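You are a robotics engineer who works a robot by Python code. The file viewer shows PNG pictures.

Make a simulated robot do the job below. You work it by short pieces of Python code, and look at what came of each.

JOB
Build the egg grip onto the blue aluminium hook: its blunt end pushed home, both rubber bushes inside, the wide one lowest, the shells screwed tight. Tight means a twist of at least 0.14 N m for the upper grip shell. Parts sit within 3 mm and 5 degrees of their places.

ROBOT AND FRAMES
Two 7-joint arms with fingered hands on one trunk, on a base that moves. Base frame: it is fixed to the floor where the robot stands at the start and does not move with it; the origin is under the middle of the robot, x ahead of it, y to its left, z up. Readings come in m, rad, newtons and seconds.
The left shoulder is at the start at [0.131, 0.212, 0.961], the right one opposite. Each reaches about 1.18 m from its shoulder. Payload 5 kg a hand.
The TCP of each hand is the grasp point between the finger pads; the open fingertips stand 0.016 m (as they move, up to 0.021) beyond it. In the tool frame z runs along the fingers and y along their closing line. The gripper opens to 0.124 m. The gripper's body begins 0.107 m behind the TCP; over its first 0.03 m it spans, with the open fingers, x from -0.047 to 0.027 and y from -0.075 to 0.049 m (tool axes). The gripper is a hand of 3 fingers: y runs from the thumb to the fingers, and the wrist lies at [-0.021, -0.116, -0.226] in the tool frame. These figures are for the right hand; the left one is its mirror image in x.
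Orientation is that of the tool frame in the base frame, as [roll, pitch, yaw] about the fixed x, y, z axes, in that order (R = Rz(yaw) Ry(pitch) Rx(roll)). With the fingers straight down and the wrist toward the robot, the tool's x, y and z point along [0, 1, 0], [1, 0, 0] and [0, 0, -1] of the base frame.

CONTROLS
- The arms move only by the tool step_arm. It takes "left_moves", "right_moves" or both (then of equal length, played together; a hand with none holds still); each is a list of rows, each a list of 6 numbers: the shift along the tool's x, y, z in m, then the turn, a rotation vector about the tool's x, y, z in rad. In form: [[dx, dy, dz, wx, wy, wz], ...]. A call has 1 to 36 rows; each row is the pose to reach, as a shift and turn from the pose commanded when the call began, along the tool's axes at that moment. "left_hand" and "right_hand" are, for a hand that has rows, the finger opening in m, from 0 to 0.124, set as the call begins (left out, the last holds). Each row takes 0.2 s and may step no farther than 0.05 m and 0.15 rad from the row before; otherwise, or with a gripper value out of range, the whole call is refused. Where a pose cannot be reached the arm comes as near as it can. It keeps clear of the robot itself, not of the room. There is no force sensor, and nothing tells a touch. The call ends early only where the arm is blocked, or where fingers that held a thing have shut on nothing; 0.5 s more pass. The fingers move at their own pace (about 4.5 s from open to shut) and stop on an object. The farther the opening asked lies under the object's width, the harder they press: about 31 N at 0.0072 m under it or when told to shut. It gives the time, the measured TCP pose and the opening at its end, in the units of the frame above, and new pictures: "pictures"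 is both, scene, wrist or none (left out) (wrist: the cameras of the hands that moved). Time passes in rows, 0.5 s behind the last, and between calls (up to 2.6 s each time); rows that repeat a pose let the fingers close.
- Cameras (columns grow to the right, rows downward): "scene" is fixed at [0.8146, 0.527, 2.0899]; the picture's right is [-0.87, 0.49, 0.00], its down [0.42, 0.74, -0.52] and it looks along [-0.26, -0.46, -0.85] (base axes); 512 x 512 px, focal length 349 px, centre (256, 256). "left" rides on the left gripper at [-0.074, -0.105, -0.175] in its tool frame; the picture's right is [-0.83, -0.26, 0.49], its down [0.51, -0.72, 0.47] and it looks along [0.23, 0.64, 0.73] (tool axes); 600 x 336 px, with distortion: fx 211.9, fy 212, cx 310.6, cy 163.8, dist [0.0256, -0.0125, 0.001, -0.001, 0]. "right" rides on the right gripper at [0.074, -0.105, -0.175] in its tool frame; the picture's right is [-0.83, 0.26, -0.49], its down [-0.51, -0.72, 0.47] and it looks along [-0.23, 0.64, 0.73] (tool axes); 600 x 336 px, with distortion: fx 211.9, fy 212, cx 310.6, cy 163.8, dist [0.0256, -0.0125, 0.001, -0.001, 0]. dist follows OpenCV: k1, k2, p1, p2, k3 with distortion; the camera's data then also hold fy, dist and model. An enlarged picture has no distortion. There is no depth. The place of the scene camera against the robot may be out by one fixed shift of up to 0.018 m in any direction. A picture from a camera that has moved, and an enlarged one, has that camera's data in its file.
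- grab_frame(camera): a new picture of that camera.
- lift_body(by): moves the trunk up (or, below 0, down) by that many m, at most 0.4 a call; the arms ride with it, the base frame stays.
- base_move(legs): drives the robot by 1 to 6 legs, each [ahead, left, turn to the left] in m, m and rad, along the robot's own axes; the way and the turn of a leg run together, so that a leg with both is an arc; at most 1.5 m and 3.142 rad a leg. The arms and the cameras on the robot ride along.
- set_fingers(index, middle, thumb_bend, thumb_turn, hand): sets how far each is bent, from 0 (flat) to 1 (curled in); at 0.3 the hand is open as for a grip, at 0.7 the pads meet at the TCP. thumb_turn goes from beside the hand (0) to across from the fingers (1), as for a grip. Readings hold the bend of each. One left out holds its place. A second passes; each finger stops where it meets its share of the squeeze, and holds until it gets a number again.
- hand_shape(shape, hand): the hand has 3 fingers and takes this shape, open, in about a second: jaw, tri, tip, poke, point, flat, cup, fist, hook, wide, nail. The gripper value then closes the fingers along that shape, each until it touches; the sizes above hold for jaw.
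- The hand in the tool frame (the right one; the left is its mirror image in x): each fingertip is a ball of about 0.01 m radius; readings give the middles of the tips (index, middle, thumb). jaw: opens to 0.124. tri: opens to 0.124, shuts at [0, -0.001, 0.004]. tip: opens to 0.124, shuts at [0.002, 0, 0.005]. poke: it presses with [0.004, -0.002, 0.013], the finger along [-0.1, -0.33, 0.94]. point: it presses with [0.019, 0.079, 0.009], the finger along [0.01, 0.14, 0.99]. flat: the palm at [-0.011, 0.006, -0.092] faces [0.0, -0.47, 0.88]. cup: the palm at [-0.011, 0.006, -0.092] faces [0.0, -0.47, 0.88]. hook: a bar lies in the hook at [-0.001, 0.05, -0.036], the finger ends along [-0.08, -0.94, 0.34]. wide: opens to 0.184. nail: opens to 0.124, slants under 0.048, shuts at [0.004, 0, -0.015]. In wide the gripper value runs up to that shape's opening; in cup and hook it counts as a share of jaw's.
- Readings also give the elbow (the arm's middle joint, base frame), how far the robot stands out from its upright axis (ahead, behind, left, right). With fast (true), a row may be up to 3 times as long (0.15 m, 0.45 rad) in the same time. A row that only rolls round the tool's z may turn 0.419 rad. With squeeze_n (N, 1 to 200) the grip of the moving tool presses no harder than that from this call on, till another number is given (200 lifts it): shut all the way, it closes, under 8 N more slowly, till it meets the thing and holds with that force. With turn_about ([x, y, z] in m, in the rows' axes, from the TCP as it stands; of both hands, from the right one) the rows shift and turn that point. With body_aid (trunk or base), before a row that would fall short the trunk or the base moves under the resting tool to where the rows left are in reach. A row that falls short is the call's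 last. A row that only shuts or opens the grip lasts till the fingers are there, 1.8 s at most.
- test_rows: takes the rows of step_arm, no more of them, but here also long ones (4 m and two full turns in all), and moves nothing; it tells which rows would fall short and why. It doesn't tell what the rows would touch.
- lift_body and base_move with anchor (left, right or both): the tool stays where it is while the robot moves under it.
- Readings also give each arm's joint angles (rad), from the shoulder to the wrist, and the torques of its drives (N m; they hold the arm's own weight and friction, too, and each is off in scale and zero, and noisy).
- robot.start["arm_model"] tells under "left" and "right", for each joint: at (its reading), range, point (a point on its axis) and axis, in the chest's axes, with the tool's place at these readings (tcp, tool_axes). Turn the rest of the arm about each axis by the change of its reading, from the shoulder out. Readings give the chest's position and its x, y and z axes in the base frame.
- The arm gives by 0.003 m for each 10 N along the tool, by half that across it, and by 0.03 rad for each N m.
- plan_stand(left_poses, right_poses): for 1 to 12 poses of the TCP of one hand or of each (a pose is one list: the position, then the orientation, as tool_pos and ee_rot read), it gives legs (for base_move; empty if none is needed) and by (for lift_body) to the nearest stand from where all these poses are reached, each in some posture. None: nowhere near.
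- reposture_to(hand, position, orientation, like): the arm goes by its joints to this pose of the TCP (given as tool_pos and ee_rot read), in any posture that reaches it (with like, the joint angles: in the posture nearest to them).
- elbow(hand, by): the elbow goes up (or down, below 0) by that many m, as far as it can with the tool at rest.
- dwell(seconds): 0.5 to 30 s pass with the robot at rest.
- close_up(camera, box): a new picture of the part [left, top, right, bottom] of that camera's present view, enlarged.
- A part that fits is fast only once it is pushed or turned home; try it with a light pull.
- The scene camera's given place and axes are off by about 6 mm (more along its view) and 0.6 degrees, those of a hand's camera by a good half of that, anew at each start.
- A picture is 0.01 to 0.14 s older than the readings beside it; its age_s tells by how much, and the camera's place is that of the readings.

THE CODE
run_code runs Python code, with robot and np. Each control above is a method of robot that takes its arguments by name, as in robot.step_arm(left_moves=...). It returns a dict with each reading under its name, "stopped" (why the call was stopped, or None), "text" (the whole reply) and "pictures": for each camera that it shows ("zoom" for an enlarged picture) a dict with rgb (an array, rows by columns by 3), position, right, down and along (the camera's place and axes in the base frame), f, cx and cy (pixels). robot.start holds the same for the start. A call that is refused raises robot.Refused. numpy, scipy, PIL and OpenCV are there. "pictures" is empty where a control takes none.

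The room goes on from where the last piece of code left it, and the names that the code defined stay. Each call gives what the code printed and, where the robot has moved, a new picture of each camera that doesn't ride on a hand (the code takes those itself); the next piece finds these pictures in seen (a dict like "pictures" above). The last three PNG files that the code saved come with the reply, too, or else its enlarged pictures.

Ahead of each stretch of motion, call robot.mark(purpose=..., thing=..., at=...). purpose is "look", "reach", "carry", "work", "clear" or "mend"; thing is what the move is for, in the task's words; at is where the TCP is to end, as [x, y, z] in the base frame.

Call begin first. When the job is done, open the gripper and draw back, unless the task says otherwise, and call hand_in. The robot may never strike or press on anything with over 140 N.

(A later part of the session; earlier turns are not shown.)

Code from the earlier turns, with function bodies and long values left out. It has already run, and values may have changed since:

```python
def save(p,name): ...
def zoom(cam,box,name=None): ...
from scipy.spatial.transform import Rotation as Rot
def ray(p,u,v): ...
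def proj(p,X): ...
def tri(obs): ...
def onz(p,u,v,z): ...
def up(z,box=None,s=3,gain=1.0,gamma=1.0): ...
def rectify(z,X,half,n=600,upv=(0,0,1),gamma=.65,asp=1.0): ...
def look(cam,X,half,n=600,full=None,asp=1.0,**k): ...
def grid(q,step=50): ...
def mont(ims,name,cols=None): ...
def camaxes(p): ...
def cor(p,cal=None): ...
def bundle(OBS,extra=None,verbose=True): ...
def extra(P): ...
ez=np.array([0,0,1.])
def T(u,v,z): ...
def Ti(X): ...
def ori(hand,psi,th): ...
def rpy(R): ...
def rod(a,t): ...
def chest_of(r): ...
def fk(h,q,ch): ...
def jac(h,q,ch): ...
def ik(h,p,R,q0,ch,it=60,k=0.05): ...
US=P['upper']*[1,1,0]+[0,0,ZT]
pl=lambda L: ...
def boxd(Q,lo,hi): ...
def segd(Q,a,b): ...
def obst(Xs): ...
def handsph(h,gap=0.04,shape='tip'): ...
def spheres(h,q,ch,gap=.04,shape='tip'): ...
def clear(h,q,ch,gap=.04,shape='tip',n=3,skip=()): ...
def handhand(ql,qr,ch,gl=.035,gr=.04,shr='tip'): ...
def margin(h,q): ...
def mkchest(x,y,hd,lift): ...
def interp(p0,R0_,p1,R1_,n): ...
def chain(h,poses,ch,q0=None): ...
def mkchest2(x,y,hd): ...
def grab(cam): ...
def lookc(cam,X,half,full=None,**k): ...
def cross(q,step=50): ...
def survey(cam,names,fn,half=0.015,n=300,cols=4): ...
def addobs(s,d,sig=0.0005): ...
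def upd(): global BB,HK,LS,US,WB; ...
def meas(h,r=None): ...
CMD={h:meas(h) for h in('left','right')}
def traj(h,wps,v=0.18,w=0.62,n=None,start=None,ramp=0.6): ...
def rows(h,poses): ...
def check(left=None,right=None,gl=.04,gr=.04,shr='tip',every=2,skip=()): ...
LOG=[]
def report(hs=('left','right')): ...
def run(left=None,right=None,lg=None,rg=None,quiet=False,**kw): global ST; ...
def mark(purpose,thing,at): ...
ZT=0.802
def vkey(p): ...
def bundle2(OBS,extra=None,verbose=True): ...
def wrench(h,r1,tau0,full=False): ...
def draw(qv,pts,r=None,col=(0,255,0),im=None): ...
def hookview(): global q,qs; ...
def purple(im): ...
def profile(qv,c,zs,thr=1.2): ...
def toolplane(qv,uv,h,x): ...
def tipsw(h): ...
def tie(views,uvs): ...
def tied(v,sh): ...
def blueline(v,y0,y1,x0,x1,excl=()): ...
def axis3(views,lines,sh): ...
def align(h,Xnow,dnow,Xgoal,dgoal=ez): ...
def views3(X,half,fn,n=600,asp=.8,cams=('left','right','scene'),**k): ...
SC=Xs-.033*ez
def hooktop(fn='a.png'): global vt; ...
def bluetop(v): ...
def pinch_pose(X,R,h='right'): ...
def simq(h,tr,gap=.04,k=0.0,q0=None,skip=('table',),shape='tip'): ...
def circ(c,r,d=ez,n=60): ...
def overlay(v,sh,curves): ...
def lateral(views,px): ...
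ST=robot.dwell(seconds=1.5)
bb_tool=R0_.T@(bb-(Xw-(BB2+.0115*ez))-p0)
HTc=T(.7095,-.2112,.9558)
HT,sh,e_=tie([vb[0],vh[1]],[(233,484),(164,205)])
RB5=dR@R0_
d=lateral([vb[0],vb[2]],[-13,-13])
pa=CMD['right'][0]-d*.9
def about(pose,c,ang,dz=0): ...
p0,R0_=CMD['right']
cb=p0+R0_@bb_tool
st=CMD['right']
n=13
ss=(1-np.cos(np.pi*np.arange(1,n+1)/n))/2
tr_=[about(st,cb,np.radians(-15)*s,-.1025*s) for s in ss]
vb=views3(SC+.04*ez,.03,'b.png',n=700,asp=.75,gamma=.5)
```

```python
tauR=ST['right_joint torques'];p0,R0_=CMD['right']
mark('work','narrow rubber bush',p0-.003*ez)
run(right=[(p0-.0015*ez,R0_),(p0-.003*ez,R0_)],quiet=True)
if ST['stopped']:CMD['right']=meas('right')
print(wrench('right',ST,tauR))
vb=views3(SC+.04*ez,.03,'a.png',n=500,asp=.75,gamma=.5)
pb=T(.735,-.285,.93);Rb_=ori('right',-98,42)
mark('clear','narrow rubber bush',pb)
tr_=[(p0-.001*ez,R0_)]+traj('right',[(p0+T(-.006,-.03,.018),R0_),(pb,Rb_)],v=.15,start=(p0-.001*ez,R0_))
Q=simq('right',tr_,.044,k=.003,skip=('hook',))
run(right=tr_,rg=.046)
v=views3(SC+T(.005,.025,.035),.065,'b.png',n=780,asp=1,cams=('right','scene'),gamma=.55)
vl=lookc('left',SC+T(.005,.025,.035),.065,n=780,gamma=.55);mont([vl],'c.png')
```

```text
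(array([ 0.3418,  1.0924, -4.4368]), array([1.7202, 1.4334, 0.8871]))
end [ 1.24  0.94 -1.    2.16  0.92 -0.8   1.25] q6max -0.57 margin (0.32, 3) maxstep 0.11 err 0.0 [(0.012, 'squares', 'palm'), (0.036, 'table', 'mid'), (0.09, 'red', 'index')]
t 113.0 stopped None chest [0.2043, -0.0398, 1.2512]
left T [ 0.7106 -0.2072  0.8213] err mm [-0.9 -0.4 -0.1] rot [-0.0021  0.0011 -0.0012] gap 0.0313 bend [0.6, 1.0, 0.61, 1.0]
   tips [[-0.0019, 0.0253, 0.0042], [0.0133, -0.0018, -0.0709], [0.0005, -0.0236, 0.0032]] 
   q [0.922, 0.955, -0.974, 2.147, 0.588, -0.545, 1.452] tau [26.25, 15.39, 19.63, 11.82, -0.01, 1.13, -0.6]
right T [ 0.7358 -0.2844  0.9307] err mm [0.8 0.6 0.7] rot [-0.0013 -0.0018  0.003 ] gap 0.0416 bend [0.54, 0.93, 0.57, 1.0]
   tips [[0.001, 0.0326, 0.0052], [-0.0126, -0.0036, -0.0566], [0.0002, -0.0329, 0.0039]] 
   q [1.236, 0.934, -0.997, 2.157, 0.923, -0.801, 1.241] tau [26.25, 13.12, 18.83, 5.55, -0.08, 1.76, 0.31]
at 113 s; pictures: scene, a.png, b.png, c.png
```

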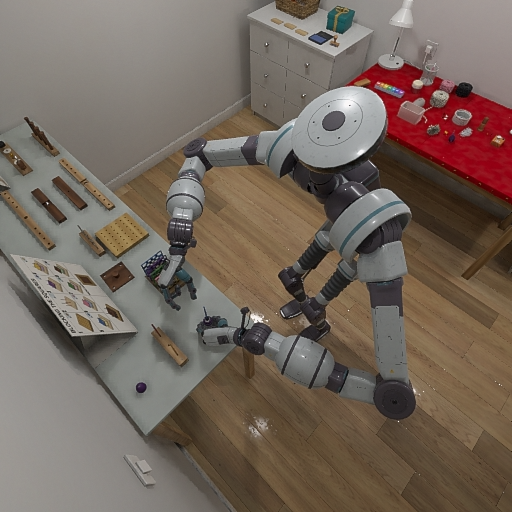

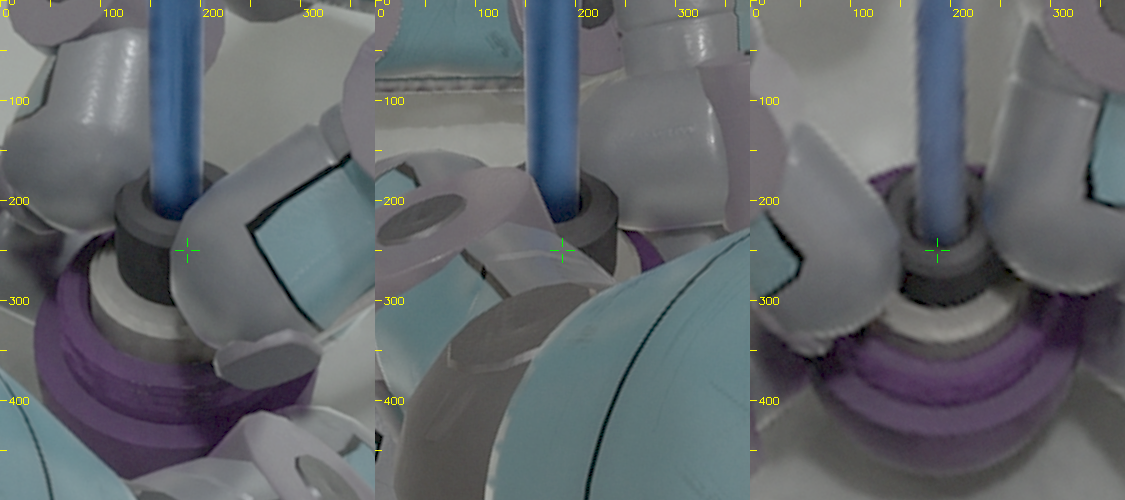

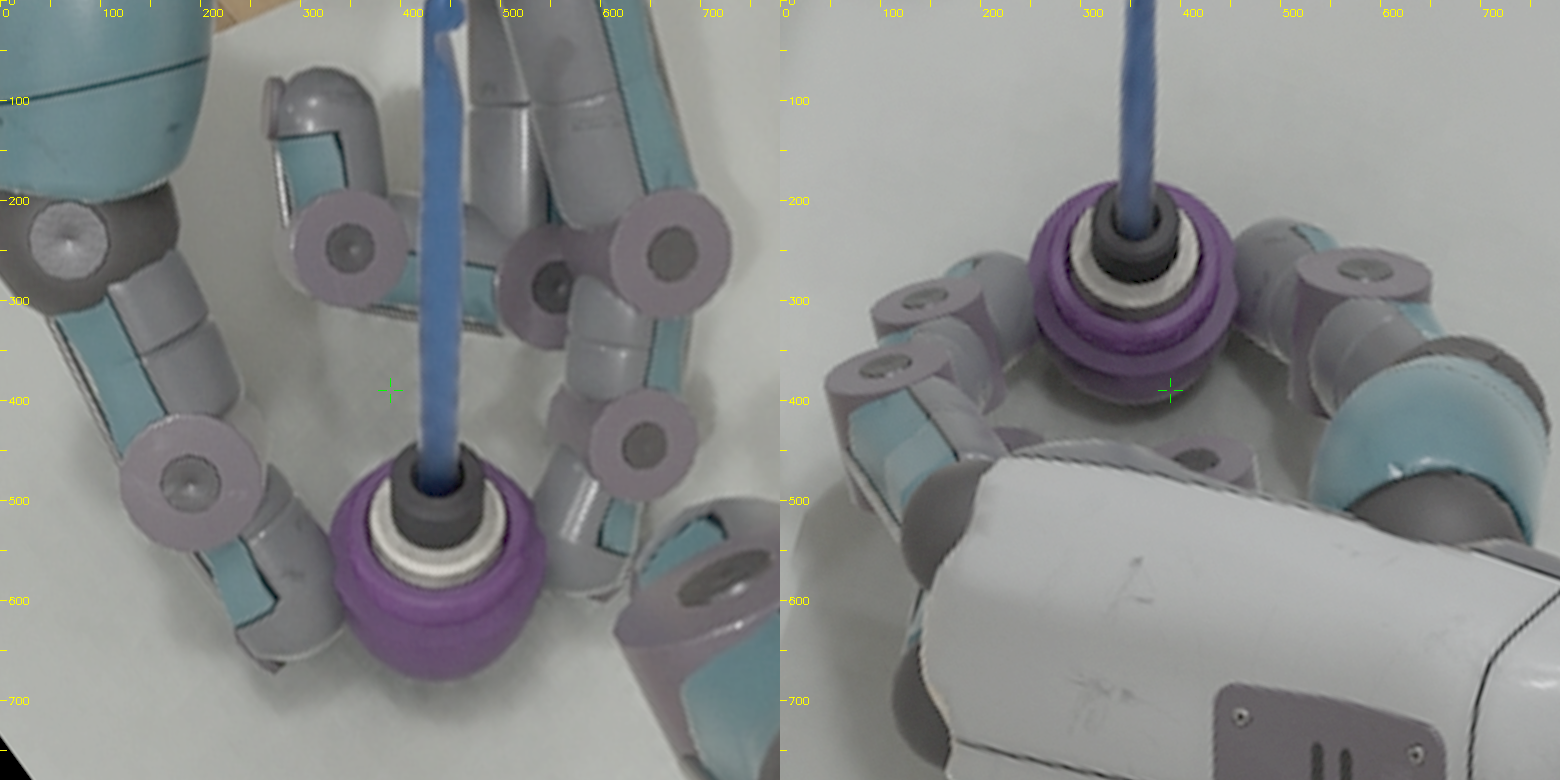

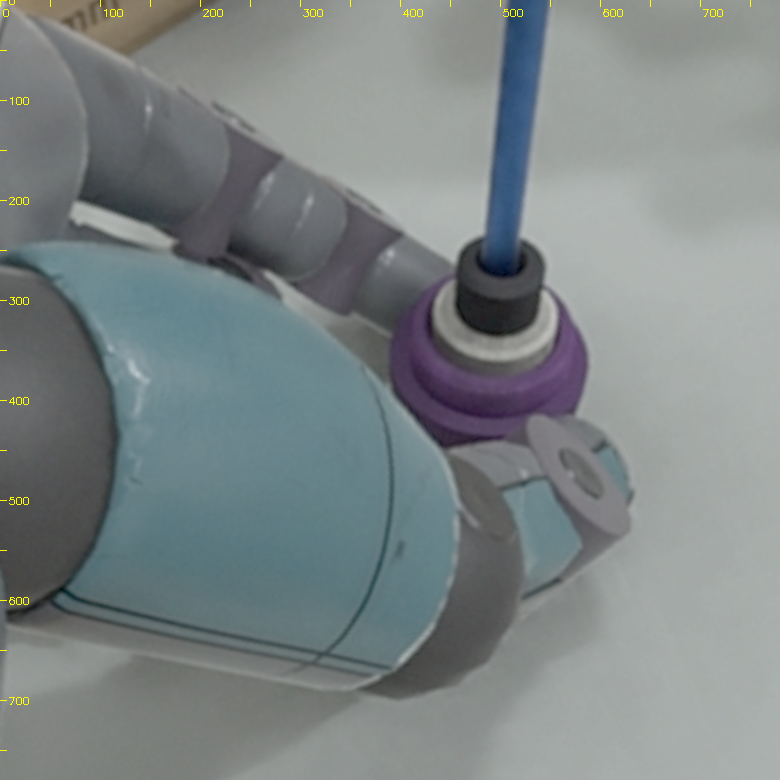

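```python
Xk,sh,e_=tie([v[0],v[1],vl],[(438,480),(357,220),(501,264)]);print(Ti(Xk),e_)
pL,RLm=CMD['left'][0]+T(-.0008,-.0004,-.0005),CMD['left'][1]
tf=lambda X:RLm.T@(X-pL)
print('shell axis in tool',tf(Xk-.031*ez))
for n,a,b in[('idx DIP',(644,445),(146,298)),('idx PIP',(672,254),(107,365)),('th IP',(190,483),(585,270)),('mid DIP',(350,248),(415,461)),('th MCP',(68,240),(690,345))]:
    X,e_=tri([(tied(v[0],sh),*a),(tied(v[1],sh),*b)]);print(n,tf(X),e_)
for n,a,x in[('mid PIP',(556,287),.005),('th tip',(284,600),0),('idx tip',(584,545),-.001),('mid tip',(325,120),.013),('th nail',(275,670),.004),('idx nail',(600,600),.003)]:
    o,d=ray(tied(v[0],sh),*a);o=tf(o);d=RLm.T@d;print(n,o+d*(x-o[0])/d[0])
```

```text
[ 0.7091 -0.2102  0.8502] [0.0011 0.0006 0.0016]
shell axis in tool [-0.0008 -0.0006  0.0036]
idx DIP [-0.0133  0.0355 -0.0128] [0.0002 0.0002]
idx PIP [-0.0178  0.044  -0.0429] [0.0001 0.0001]
th IP [-0.0123 -0.0375 -0.0217] [0.0002 0.0002]
mid DIP [ 0.0025 -0.004  -0.0523] [0.0001 0.0001]
th MCP [-0.018  -0.0491 -0.063 ] [0.0005 0.0005]
mid PIP [ 0.005   0.0296 -0.039 ]
th tip [ 0.     -0.0261  0.0029]
idx tip [-0.001   0.0255  0.0044]
mid tip [ 0.013  -0.0029 -0.0736]
th nail [ 0.004  -0.0296  0.0153]
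idx nail [0.003  0.0275 0.0154]
at 113 s; pictures: none, as the robot has not moved
```

```python
def fine(h,op=0.0,hinges=True):
    S=[]
    def cap(a,b,r0,r1,n,nm):
        for t in np.linspace(0,1,n):S.append((np.array(a)*(1-t)+np.array(b)*t,r0*(1-t)+r1*t,nm))
    def hinge(c,r,hl,nm):
        if hinges:
            for s in(-1,1):
                for a in np.linspace(0,2*np.pi,10,endpoint=False):S.append((np.array(c)+[s*(hl-.002),(r-.002)*np.cos(a),(r-.002)*np.sin(a)],.0025,nm+' hinge'))
    it=[.001,.0245+op,.0045];idp=[.003,.035+op*.75,-.0135];ip=[.0065,.044+op*.4,-.043]
    cap(it,idp,.009,.009,6,'idx');cap(idp,ip,.009,.0095,6,'idx2');cap(ip,[.012,.033,-.095],.0095,.013,7,'idx3');hinge(idp,.009,.0105,'idx');hinge(ip,.0095,.011,'idx2')
    tt=[0,-.024-op,.003];ti=[0,-.0355-op*.75,-.022];tm=[.002,-.048-op*.4,-.06]
    cap(tt,ti,.0105,.0105,7,'th');cap(ti,tm,.0105,.012,6,'th2');cap(tm,[.004,-.045,-.11],.017,.021,5,'th3');hinge(ti,.0115,.0125,'th')
    mp=[-.016,.03,-.039];md=[-.0135,-.004,-.052]
    cap([-.018,.033,-.095],mp,.013,.0095,7,'mid3');cap(mp,md,.0095,.009,6,'mid2');cap(md,[-.013,-.003,-.072],.009,.009,3,'mid');hinge(mp,.0095,.011,'mid2');hinge(md,.009,.0105,'mid')
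    for x in(-.0035,.0035):
        cap([x,.0255+op,.0145],[x,.032+op,.008],.0017,.0017,3,'idx nail');cap([x,-.028-op,.0145],[x,-.034-op,.006],.0017,.0017,3,'th nail')
    C,r,nm=handsph('right')
    for c_,r_,n_ in zip(C,r,nm):
        if n_ in('palm','cuff','cam'):S.append((c_,r_,n_))
    S.append((np.array([-.021,-.116,-.226]),.056,'wrist'))
    C=np.array([s[0] for s in S])
    if h=='left':C[:,0]*=-1
    return C,np.array([s[1] for s in S]),[s[2] for s in S]
def hh(pl,Rl,pr,Rr,op=0,hinges=True):
    A,ra,na=fine('left',0,hinges);B,rb,nb=fine('right',op,hinges);A=A@Rl.T+pl;B=B@Rr.T+pr
    D=np.linalg.norm(A[:,None]-B[None],axis=2)-ra[:,None]-rb[None];i,j=np.unravel_index(D.argmin(),D.shape);return D[i,j],na[i],nb[j]
rels=np.arange(-230,-39,10);print('rel         ',' '.join('%4d'%r for r in rels))
for thl,hl in[(50,.0165),(66,.0165),(66,.0135)]:
    Rl=ori('left',72,thl);pl=pinch_pose(SC+hl*ez,Rl);A,ra,na=fine('left');zz=(A@Rl.T+pl)[:,2]-ra-ZT
    print('left',thl,hl,'table',{n:round(float(min(z for z,m in zip(zz,na) if m==n))*1000,1) for n in('th','th hinge','th nail','mid2 hinge','mid2','palm','cuff')})
    for thr,hr in[(24,.039),(24,.044),(40,.039)]:
        for hing in(True,False):
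            row=[]
            for rel in rels:
                Rr=ori('right',72+rel,thr);row.append(min(hh(pl,Rl,pinch_pose(SC+hr*ez,Rr),Rr,op,hing)[0] for op in(-.001,.004)))
            print(thr,hr,'H' if hing else '-',' ',' '.join('%4d'%round(x*1000) for x in row))
for thr in(15,20,24,30):
    Rr=ori('right',0,thr);B,rb,nb=fine('right');d=segd(B@Rr.T+pinch_pose(SC+.039*ez,Rr),SC+.06*ez,SC+.152*ez)-rb-.003;print(thr,'hook',round(d.min(),4),nb[d.argmin()])
```

```text
rel          -230 -220 -210 -200 -190 -180 -170 -160 -150 -140 -130 -120 -110 -100  -90  -80  -70  -60  -50  -40
left 50 0.0165 table {'th': 6.7, 'th hinge': 16.9, 'th nail': 5.4, 'mid2 hinge': 17.9, 'mid2': 22.4, 'palm': 51.1, 'cuff': 64.7}
24 0.039 H     -7  -10  -11  -10   -9   -6   -9   -8   -6   -5   -5   -2   -3   -4   -6   -6   -3   -2   -4   -8
24 0.039 -     -4   -6   -9  -10   -9   -6   -7   -7   -6   -4   -2   -2   -1    0   -2   -3   -3   -2   -4   -8
24 0.044 H     -4   -8   -9   -7   -5   -3   -6   -6   -4   -4   -3   -2    0   -1   -4   -5   -2    1   -3   -7
24 0.044 -     -1   -4   -5   -6   -5   -2   -3   -4   -4   -1    0    0    1    2    0   -1    0    1   -2   -4
40 0.039 H     -9  -10  -11  -11   -8   -6   -9   -8   -5   -6   -8   -6   -6  -10  -11  -14  -16  -19  -20  -27
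40 0.039 -     -5   -6   -9   -9   -8   -6   -7   -7   -5   -5   -5   -5   -6   -7  -11  -14  -16  -19  -20  -27
left 66 0.0165 table {'th': 6.4, 'th hinge': 11.3, 'th nail': 7.3, 'mid2 hinge': 5.8, 'mid2': 9.9, 'palm': 19.8, 'cuff': 24.8}
24 0.039 H     -5   -7   -6   -6   -4   -3   -5   -6   -5   -2    1    1    6    8    7    7    5    0   -5   -8
24 0.039 -      0   -3   -6   -6   -4   -2   -5   -4   -3   -1    4    7    9    9    9   10    5    1   -3   -4
24 0.044 H     -2   -4   -3   -2   -1   -1   -3   -3   -3    1    3    3    8   10    9    9    6    1   -3   -4
24 0.044 -      3    0   -2   -2    0    2    0   -1    0    1    5   10   12   12   12   12    8    4    1    0
40 0.039 H     -5   -7   -7   -6   -5   -3   -4   -6   -5   -2    0   -2    1    1   -1   -3   -1    0   -5   -7
40 0.039 -      0   -2   -4   -6   -5   -3   -4   -4   -4    0    2    5    7    7    4    1    2    1   -2   -5
left 66 0.0135 table {'th': 3.4, 'th hinge': 8.3, 'th nail': 4.3, 'mid2 hinge': 2.8, 'mid2': 6.9, 'palm': 16.8, 'cuff': 21.8}
24 0.039 H     -3   -5   -4   -3   -1   -3   -3   -4   -3    0    2    2    7    9    8    8    5    1   -3   -5
24 0.039 -      2   -1   -4   -3   -1    0   -2   -2   -1    1    4    9   11   10   11   11    7    2    0   -1
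24 0.044 H      0   -2   -1   -1    1    2    0   -2   -1    3    6    5    9   12   11   10    6    1   -2   -2
24 0.044 -      5    2    1    1    3    5    3    2    2    3    6   11   15   14   14   13    9    6    4    2
40 0.039 H     -3   -5   -4   -4   -2   -1   -2   -3   -3    0    1    0    2    3    2   -2    0   -1   -3   -5
40 0.039 -      2    0   -2   -4   -2   -1   -2   -1   -1    1    4    7    9   10    6    4    4    3    0   -2
15 hook 0.0058 palm
20 hook 0.0151 palm
24 hook 0.0168 th
30 hook 0.0169 th
at 113 s; pictures: none, as the robot has not moved
```

```python
SC=T(.7094,-.2104,ZT);ch=chest_of(ST)
EXTRA={'upper':(US,US+.016*ez,.0175),'hook':(SC,SC+.151*ez,.003)}
RL2=ori('left',66,66);pl2=pinch_pose(SC+.0155*ez,RL2)
Ql=simq('left',traj('left',[(pl2,RL2)]),.04,k=.003,skip=('hook',))
q=np.array(ST['right_joint angles'])
for psi in list(range(-90,21,10))+list(range(10,-171,-10)):
    Rr=ori('right',psi,22);q,e=ik('right',pinch_pose(SC+.042*ez,Rr),Rr,q,ch,it=20,k=.003)
    if psi%20==0:print(psi,np.round(q,2),round(e,4),margin('right',q),clear('right',q,ch,.035,n=2,skip=('table','hook')),handhand(Ql[-1],q,ch,.03,.03))
for psi,th in[(-80,22),(-72,22),(-90,22),(-80,26)]:
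    RU=ori('right',psi,th);gu=pinch_pose(US+.0135*ez,RU)
    tr_=traj('right',[(T(.80,-.275,.995),ori('right',-88,30)),(T(.90,-.25,1.0),RU),(T(1.01,-.21,.95),RU),(gu+.045*ez,RU)],v=.16)
    print(psi,th,len(tr_),end=' ');Q=simq('right',tr_+[(gu+.02*ez,RU),(gu,RU)],.044,k=.003,skip=('table','upper'))
```

```text
end [ 1.2   1.03 -1.38  1.99  1.05 -0.03  1.21] q6max -0.03 margin (0.38, 3) maxstep 0.17 err 0.0 [(0.006, 'table', 'mid'), (0.064, 'rack', 'palm')]
-80 [ 1.33  0.76 -1.21  2.13  0.81 -1.    0.98] 0.0 (0.38, 3) [(0.086, 'squares', 'fore0.12'), (0.103, 'rack', 'mid')] (-0.005, 'index', 'index')
-60 [ 1.44  0.76 -1.28  2.01  1.21 -0.89  0.47] 0.0 (0.51, 3) [(0.077, 'squares', 'fore0.12'), (0.09, 'red', 'palm')] (0.002, 'index', 'index')
-40 [ 1.51  0.7  -1.31  1.86  1.57 -0.96 -0.05] 0.0 (0.65, 3) [(0.073, 'squares', 'fore0.12'), (0.085, 'yel', 'palm')] (0.007, 'index', 'mid')
-20 [ 1.54  0.61 -1.31  1.72  1.78 -1.17 -0.44] 0.0 (0.8, 3) [(0.072, 'squares', 'fore0.16'), (0.072, 'yel', 'palm')] (0.001, 'index', 'mid')
0 [ 1.58  0.5  -1.32  1.58  1.88 -1.39 -0.75] 0.0 (0.61, 5) [(0.053, 'red', 'palm'), (0.068, 'yel', 'palm')] (-0.0, 'thumb', 'index')
20 [ 1.62  0.39 -1.36  1.47  1.92 -1.61 -1.02] 0.0 (0.4, 5) [(0.041, 'red', 'fore0.00'), (0.054, 'yel', 'palm')] (-0.002, 'thumb', 'index')
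0 [ 1.57  0.5  -1.32  1.58  1.88 -1.4  -0.75] 0.0 (0.61, 5) [(0.053, 'red', 'palm'), (0.068, 'yel', 'palm')] (-0.0, 'thumb', 'index')
-20 [ 1.53  0.6  -1.29  1.72  1.78 -1.17 -0.44] 0.0 (0.8, 3) [(0.071, 'squares', 'fore0.16'), (0.072, 'yel', 'palm')] (0.001, 'index', 'mid')
-40 [ 1.5   0.7  -1.3   1.86  1.57 -0.97 -0.05] 0.0 (0.65, 3) [(0.073, 'squares', 'fore0.12'), (0.085, 'yel', 'palm')] (0.007, 'index', 'mid')
-60 [ 1.48  0.77 -1.32  2.01  1.22 -0.86  0.48] 0.0 (0.51, 3) [(0.079, 'squares', 'fore0.12'), (0.09, 'red', 'palm')] (0.002, 'index', 'index')
-80 [ 1.39  0.78 -1.28  2.13  0.81 -0.96  1.02] 0.0 (0.38, 3) [(0.089, 'squares', 'fore0.12'), (0.103, 'rack', 'mid')] (-0.005, 'index', 'index')
-100 [ 1.3   0.73 -1.23  2.22  0.5  -1.21  1.43] 0.0 (0.29, 3) [(0.098, 'squares', 'fore0.12'), (0.109, 'rack', 'index')] (-0.006, 'index', 'index')
-120 [ 1.23  0.63 -1.21  2.26  0.29 -1.53  1.73] 0.0 (0.26, 3) [(0.105, 'squares', 'fore0.16'), (0.112, 'rack', 'index')] (-0.002, 'index', 'index')
-140 [ 1.19  0.49 -1.2   2.24  0.13 -1.85  1.96] 0.0 (0.16, 5) [(0.109, 'squares', 'fore0.16'), (0.117, 'rack', 'index')] (-0.001, 'thumb', 'thumb')
-160 [ 1.16  0.35 -1.19  2.17  0.03 -2.01  2.16] 0.051 (0.0, 5) [(0.106, 'rack', 'index'), (0.113, 'squares', 'fore0.26')] (-0.006, 'index', 'index')
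-80 22 17 end [ 1.57  0.24 -1.18  1.08  1.19 -0.85  0.37] q6max -0.82 margin (0.36, 3) maxstep 0.1 err 0.0 [(0.04, 'red', 'index'), (0.041, 'wall', 'index'), (0.05, 'easel', 'palm')]
-72 22 17 end [ 1.58  0.2  -1.16  0.99  1.34 -0.88  0.11] q6max -0.82 margin (0.36, 3) maxstep 0.17 err 0.0 [(0.027, 'easel', 'fore0.00'), (0.034, 'wall', 'palm'), (0.039, 'red', 'thumb')]
-90 22 17 end [ 1.55  0.26 -1.21  1.17  0.98 -0.85  0.69] q6max -0.82 margin (0.36, 3) maxstep 0.09 err 0.0 [(0.025, 'red', 'fore0.00'), (0.042, 'wall', 'index'), (0.055, 'hook', 'thumb')]
-80 26 17 end [ 1.55  0.24 -1.15  1.05  1.27 -0.83  0.32] q6max -0.82 margin (0.36, 3) maxstep 0.1 err 0.0 [(0.035, 'easel', 'fore0.00'), (0.04, 'red', 'index'), (0.04, 'wall', 'palm')]
at 113 s; pictures: none, as the robot has not moved
```

```python
for psi in(72,76,80):
    RL2=ori('left',psi,66);pl2=pinch_pose(SC+.0155*ez,RL2)
    Ql=simq('left',traj('left',[(pl2,RL2)],n=8),.04,k=.003,skip=('hook',));print(fk('left',Ql[-1],ch)[2][3],ST['left_elbow'])
pin=CMD['left'][0]+CMD['left'][1]@np.array([-.0005,0,.0037]);print('present pinch point (cmd frame)',Ti(pin))
```

```text
end [ 0.87  0.97 -1.    2.05  0.72 -0.19  1.44] q6max -0.19 margin (0.37, 3) maxstep 0.07 err 0.0 [(0.006, 'table', 'mid'), (0.076, 'rack', 'mid')]
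[0.3547 0.5503 0.9787] [0.3723, 0.5447, 0.9831]
end [ 0.74  0.93 -0.86  2.08  0.56 -0.26  1.55] q6max -0.26 margin (0.37, 3) maxstep 0.06 err 0.0 [(0.006, 'table', 'mid'), (0.081, 'rack', 'mid')]
[0.3267 0.5377 0.9499] [0.3723, 0.5447, 0.9831]
end [ 0.64  0.87 -0.75  2.11  0.42 -0.33  1.63] q6max -0.33 margin (0.37, 3) maxstep 0.06 err 0.0 [(0.006, 'table', 'mid'), (0.082, 'rack', 'mid')]
[0.3022 0.5231 0.9253] [0.3723, 0.5447, 0.9831]
present pinch point (cmd frame) [ 0.7105 -0.2099  0.8195]
at 113 s; pictures: none, as the robot has not moved
```

```python
RL2=ori('left',75,66);pl2=pin-.0015*ez-RL2@np.array([-.0005,0,.0037])
RU=ori('right',-80,22);gu=pinch_pose(US+.0135*ez,RU)+T(-.0005,-.001,-.001)
mark('reach','upper grip shell',gu)
tl=[CMD['left']]*3+traj('left',[(pl2,RL2)],n=8)
tr_=traj('right',[(T(.80,-.275,.995),ori('right',-88,30)),(T(.90,-.25,1.0),RU),(T(1.01,-.21,.95),RU),(gu+.035*ez,RU)],v=.16)
run(left=tl,right=tr_,lg=.04,rg=.044)
v=[lookc(c,US+.035*ez,.05,n=600,asp=.95) for c in('left','right','scene')];mont([grid(x) for x in v],'b.png')
vw=views3(SC+.025*ez,.045,'a.png',n=600,asp=1.1,cams=('left','scene'))
```

```text
t 116.9 stopped None chest [0.2048, -0.0393, 1.25]
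left T [ 0.7105 -0.2074  0.8191] err mm [-0.9 -1.   0.1] rot [-0.001   0.0005 -0.0017] gap 0.0413 bend [0.56, 0.93, 0.57, 1.0]
   tips [[-0.001, 0.03, 0.005], [0.0124, -0.005, -0.0563], [-0.0003, -0.0311, 0.0033]] 
   q [0.768, 0.937, -0.888, 2.07, 0.597, -0.243, 1.522] tau [24.58, 17.06, 20.44, 12.19, 0.16, 1.36, -0.4]
right T [ 1.0356 -0.204   0.8536] err mm [ 0.3 -0.   0.4] rot [-0.0002  0.0015  0.0011] gap 0.0418 bend [0.54, 0.93, 0.57, 1.0]
   tips [[0.0016, 0.0316, 0.0051], [-0.0126, -0.0036, -0.0566], [0.0002, -0.0329, 0.0039]] 
   q [1.602, 0.253, -1.178, 1.119, 1.197, -0.887, 0.403] tau [42.29, -0.27, 16.79, 5.87, 0.43, 1.73, 0.34]
at 117 s; pictures: scene, b.png, a.png
```

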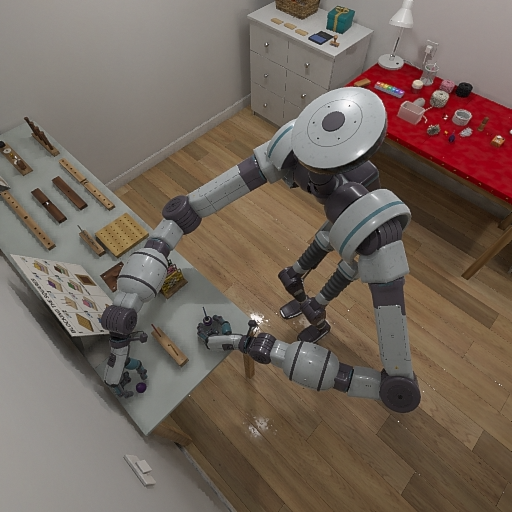

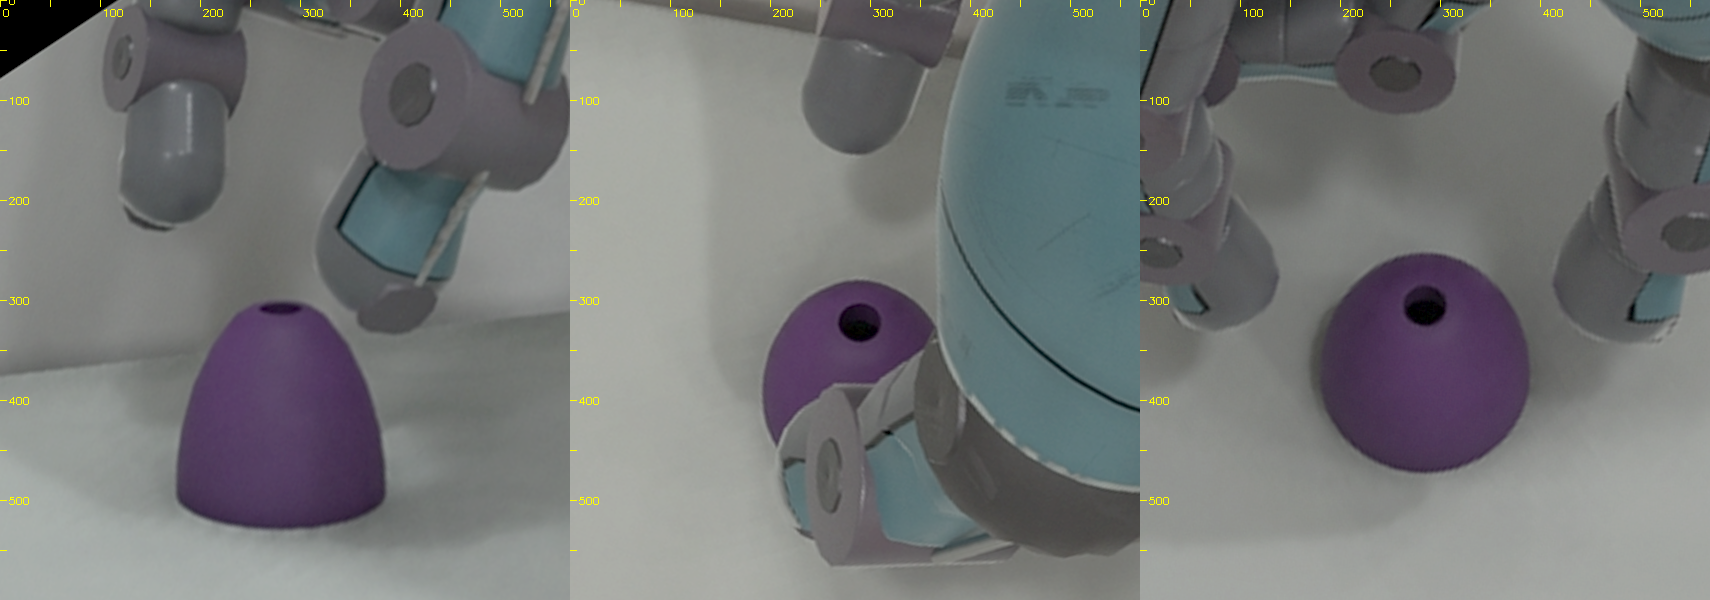

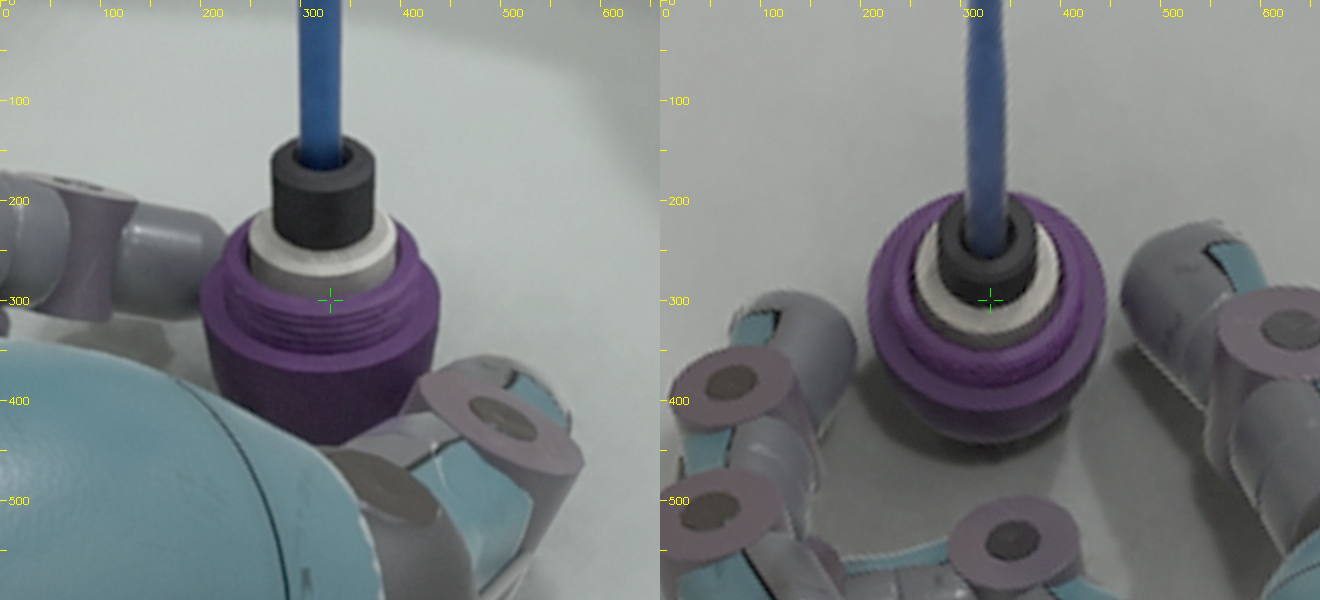

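```python
vv=[v[0],v[2]]
Xw,sh2,e_=tie(vv,[(281,308),(286,304)]);print(Ti(Xw),e_)
ti,e1=tri([(tied(x,sh2),*uv) for x,uv in zip(vv,[(172,170),(84,277)])]);tt,e2=tri([(tied(x,sh2),*uv) for x,uv in zip(vv,[(387,252),(477,280)])])
print(Ti(ti-Xw),e1,Ti(tt-Xw),e2)
mid=(ti+tt)/2+RU[:,1]*.0006
dl=Xw-(.0325-.0125)*ez-mid;print(Ti(dl))
gu=CMD['right'][0]+dl;tauR=ST['right_joint torques'];tauL=ST['left_joint torques']
pl2=pl2+T(.0003,.0005,0)
run(right=traj('right',[(gu+.012*ez,RU),(gu,RU)],n=6),left=[(pl2,RL2)],lg=0.0)
print(wrench('right',ST,tauR),wrench('left',ST,tauL))
v=[lookc(c,US+.018*ez,.04,n=600,asp=.95) for c in('left','right','scene')];mont([grid(x) for x in v],'b.png')
vw=views3(SC+.025*ez,.045,'a.png',n=600,asp=1.1,cams=('left','scene'))
```

```text
[ 1.0349 -0.201   0.8358] [0.0003 0.0003]
[0.0321 0.0084 0.0172] [0.0003 0.0003] [-0.0314 -0.0051  0.0168] [0.0006 0.0006]
[-0.0009 -0.0017 -0.037 ]
t 118.6 stopped None chest [0.2045, -0.0394, 1.25]
left T [ 0.7098 -0.2068  0.8187] err mm [-2.  -0.9 -0.3] rot [-0.001   0.0005 -0.0017] gap 0.0328 bend [0.59, 0.98, 0.61, 1.0]
   tips [[-0.0008, 0.0259, 0.0041], [0.0131, -0.005, -0.0671], [0.0003, -0.0243, 0.0033]] 
   q [0.766, 0.939, -0.887, 2.072, 0.597, -0.243, 1.522] tau [24.41, 15.67, 20.83, 12.93, 0.11, 1.45, -0.55]
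right T [ 1.0362 -0.2065  0.8175] err mm [ 1.8 -0.9  1.3] rot [-0.0004  0.0024 -0.0015] gap 0.0429 bend [0.54, 0.93, 0.56, 1.0]
   tips [[0.0016, 0.0316, 0.0051], [-0.0126, -0.0036, -0.0566], [0.0002, -0.0329, 0.0039]] 
   q [1.566, 0.236, -1.176, 1.07, 1.194, -0.85, 0.358] tau [41.41, -1.3, 15.99, 7.1, 0.34, 1.42, 0.18]
(array([-1.0282,  0.4178, -0.7879]), array([0.871 , 0.6846, 0.9022])) (array([ 0.181 , -1.924 , -0.1126]), array([1.164 , 2.3019, 0.83  ]))
at 119 s; pictures: scene, b.png, a.png
```

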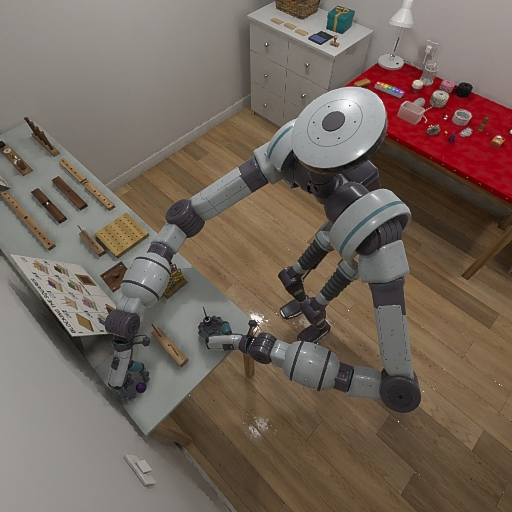

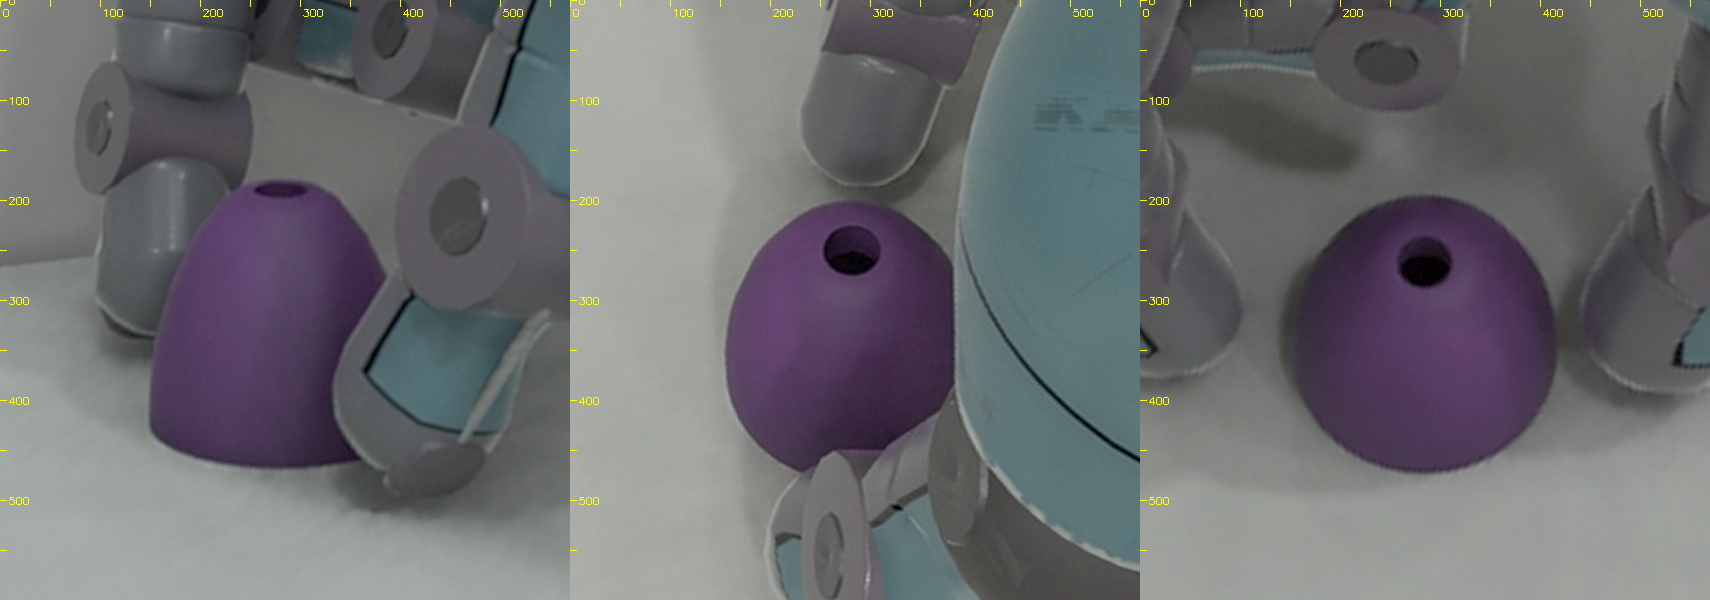

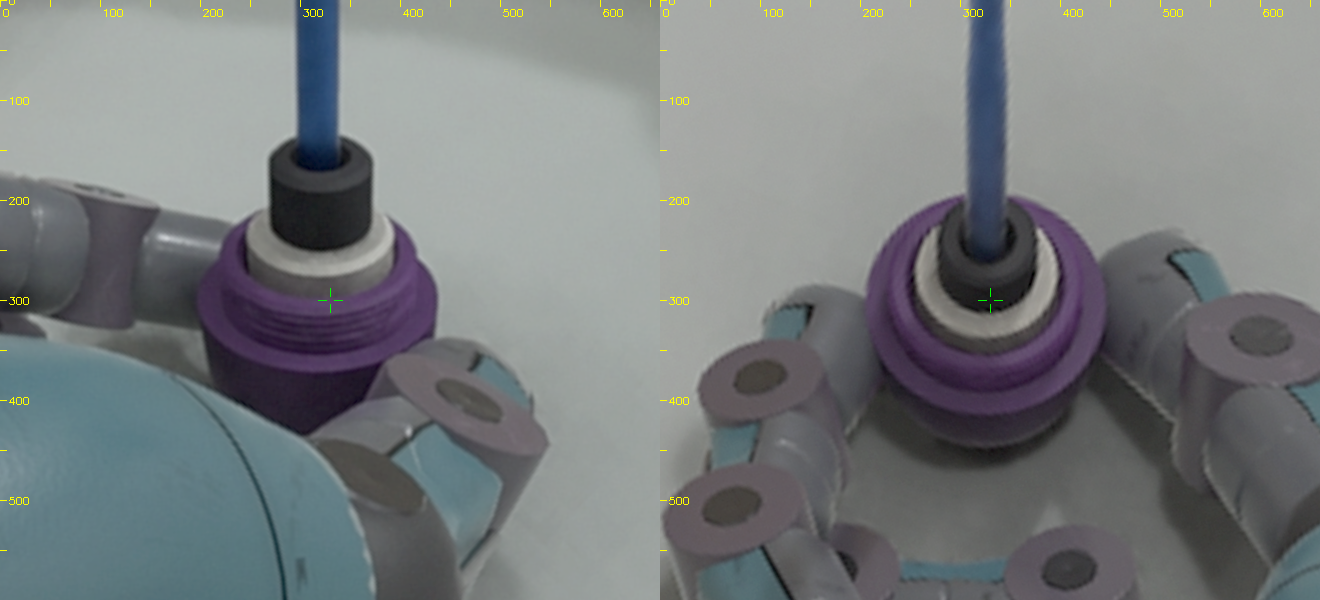

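```python
gu=gu+T(-.0004,0,-.0008)
run(right=[(gu,RU)]*5,rg=0.0,squeeze_n=7,quiet=True);print(ST['right_finger_gap'],wrench('right',ST,tauR))
bxr=[240,170,340,226];za=zoom('right',bxr)
mark('carry','upper grip shell',pinch_pose(SC+.044*ez,RU))
run(right=[(gu+z*ez,RU) for z in(.0015,.003,.0045,.006,.007)])
if ST['stopped']:CMD['right']=meas('right')
zb_=zoom('right',bxr);mont([up(za,s=1,gamma=.6),up(zb_,s=1,gamma=.6)],'a.png')
v=[lookc(c,US+.018*ez,.04,n=600,asp=.95) for c in('left','right','scene')];mont([grid(x) for x in v],'b.png')
```

```text
0.0225 (array([-0.0846,  0.7962, -3.0651]), array([0.8716, 0.6853, 0.9022]))
t 121.8 stopped None chest [0.2043, -0.0392, 1.2506]
left T [ 0.7101 -0.2068  0.8187] err mm [-1.6 -0.9 -0.3] rot [-0.001   0.0005 -0.0017] gap 0.0328 bend [0.59, 1.0, 0.61, 1.0]
   tips [[-0.0008, 0.0259, 0.0041], [0.013, -0.0029, -0.071], [0.0003, -0.0243, 0.0033]] 
   q [0.766, 0.939, -0.887, 2.072, 0.597, -0.243, 1.522] tau [24.33, 15.95, 20.63, 13.55, 0.2, 1.45, -0.44]
right T [ 1.0331 -0.2058  0.8222] err mm [-0.9 -0.2 -0.2] rot [-0.0028 -0.0011  0.0003] gap 0.0218 bend [0.61, 0.98, 0.61, 1.0]
   tips [[0.0018, 0.0206, 0.006], [-0.0118, -0.0039, -0.0668], [-0.0001, -0.0282, 0.0048]] 
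   q [1.567, 0.243, -1.173, 1.086, 1.189, -0.855, 0.368] tau [42.94, -0.53, 16.74, 6.97, 0.43, 1.45, 0.43]
at 122 s; pictures: scene, a.png, b.png
```

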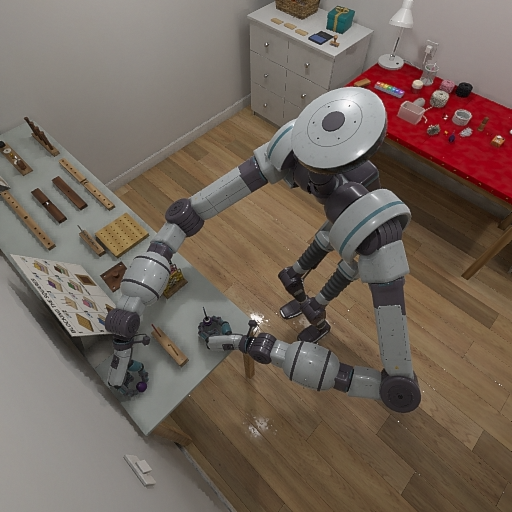

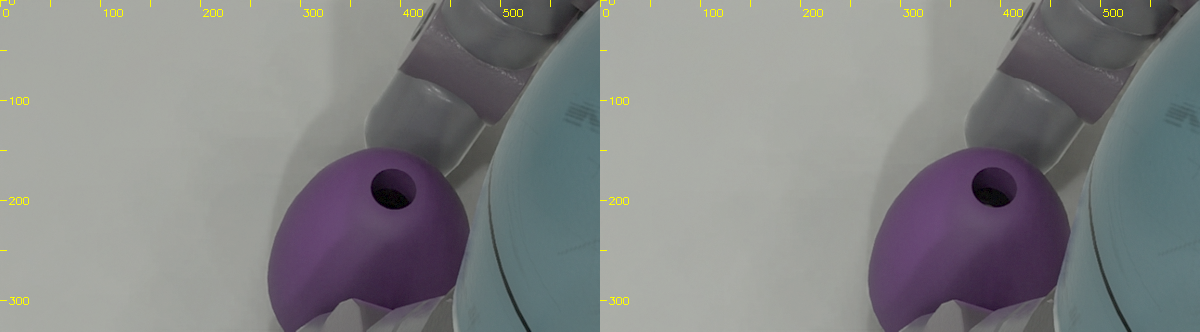

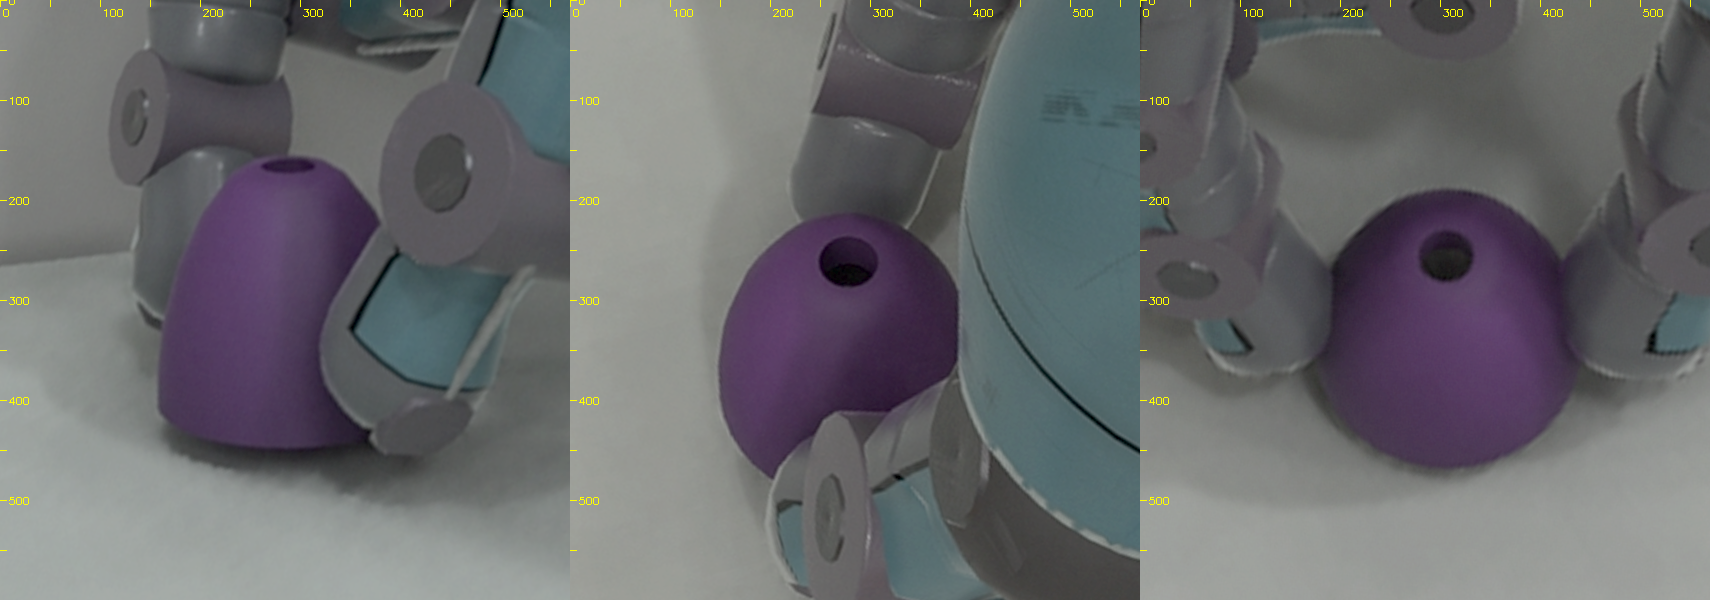

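```python
vh=views3(SC+.154*ez,.02,'a.png',n=400,cams=('left','scene'))
p0,R0_=CMD['right']
top_tool=np.array([.001,-.0032,.0052])+R0_.T@ez*.0195;up_tool=R0_.T@ez
RP_=ori('right',-35,22)
pa=SC+(.154+.007+.0325)*ez-RP_@top_tool+T(-.0005,0,-.0005)
tr_=traj('right',[(p0+T(-.003,0,.06),R0_),(T(.99,-.21,.965),R0_),(T(.90,-.215,1.002),ori('right',-68,22)),(T(.77,-.213,1.0),ori('right',-45,22)),(pa,RP_)],v=.12,ramp=.8)
EXTRA.pop('upper');Q=simq('right',tr_,.03,k=.003,skip=('table','hook'));print(len(tr_),Ti(pa))
print('shell clearance',min(min(obst(np.array([p_+R_@top_tool-.025*ez]))[k][0] for k in('red','yel','rack'))-.02 for p_,R_ in tr_))
run(right=tr_)
if ST['stopped']:CMD['right']=meas('right')
zc=zoom('right',bxr);mont([up(zb_,s=1,gamma=.6),up(zc,s=1,gamma=.6)],'c.png')
vb=views3(SC+.17*ez,.035,'b.png',n=770,asp=.7)
```

```text
end [ 1.55  0.65 -1.07  1.9   1.66 -1.24 -0.01] q6max -0.86 margin (0.61, 3) maxstep 0.07 err 0.0 [(0.036, 'yel', 'index'), (0.043, 'wall', 'palm'), (0.046, 'easel', 'palm')]
23 [ 0.7131 -0.2094  0.9799]
shell clearance 0.02529724781199739
t 126.9 stopped None chest [0.2044, -0.039, 1.2502]
left T [ 0.71   -0.2067  0.8185] err mm [-1.7 -0.8 -0.5] rot [-0.001   0.0005 -0.0017] gap 0.033 bend [0.59, 1.0, 0.61, 1.0]
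   tips [[-0.0008, 0.0259, 0.0041], [0.013, -0.0029, -0.071], [0.0005, -0.0227, 0.003]] 
   q [0.766, 0.939, -0.885, 2.072, 0.597, -0.243, 1.522] tau [24.25, 15.71, 21.76, 13.41, 0.09, 1.41, -0.61]
right T [ 0.7127 -0.2084  0.9793] err mm [-0.4  1.1 -0.6] rot [-0.0042  0.003   0.0022] gap 0.0233 bend [0.61, 0.98, 0.61, 1.0]
   tips [[0.0018, 0.0206, 0.006], [-0.0118, -0.0039, -0.0668], [0.0015, -0.028, 0.0036]] 
   q [1.566, 0.649, -1.093, 1.897, 1.667, -1.232, -0.01] tau [34.39, 3.73, 19.58, 3.67, 1.02, 1.06, 0.23]
at 127 s; pictures: scene, a.png, c.png, b.png
```

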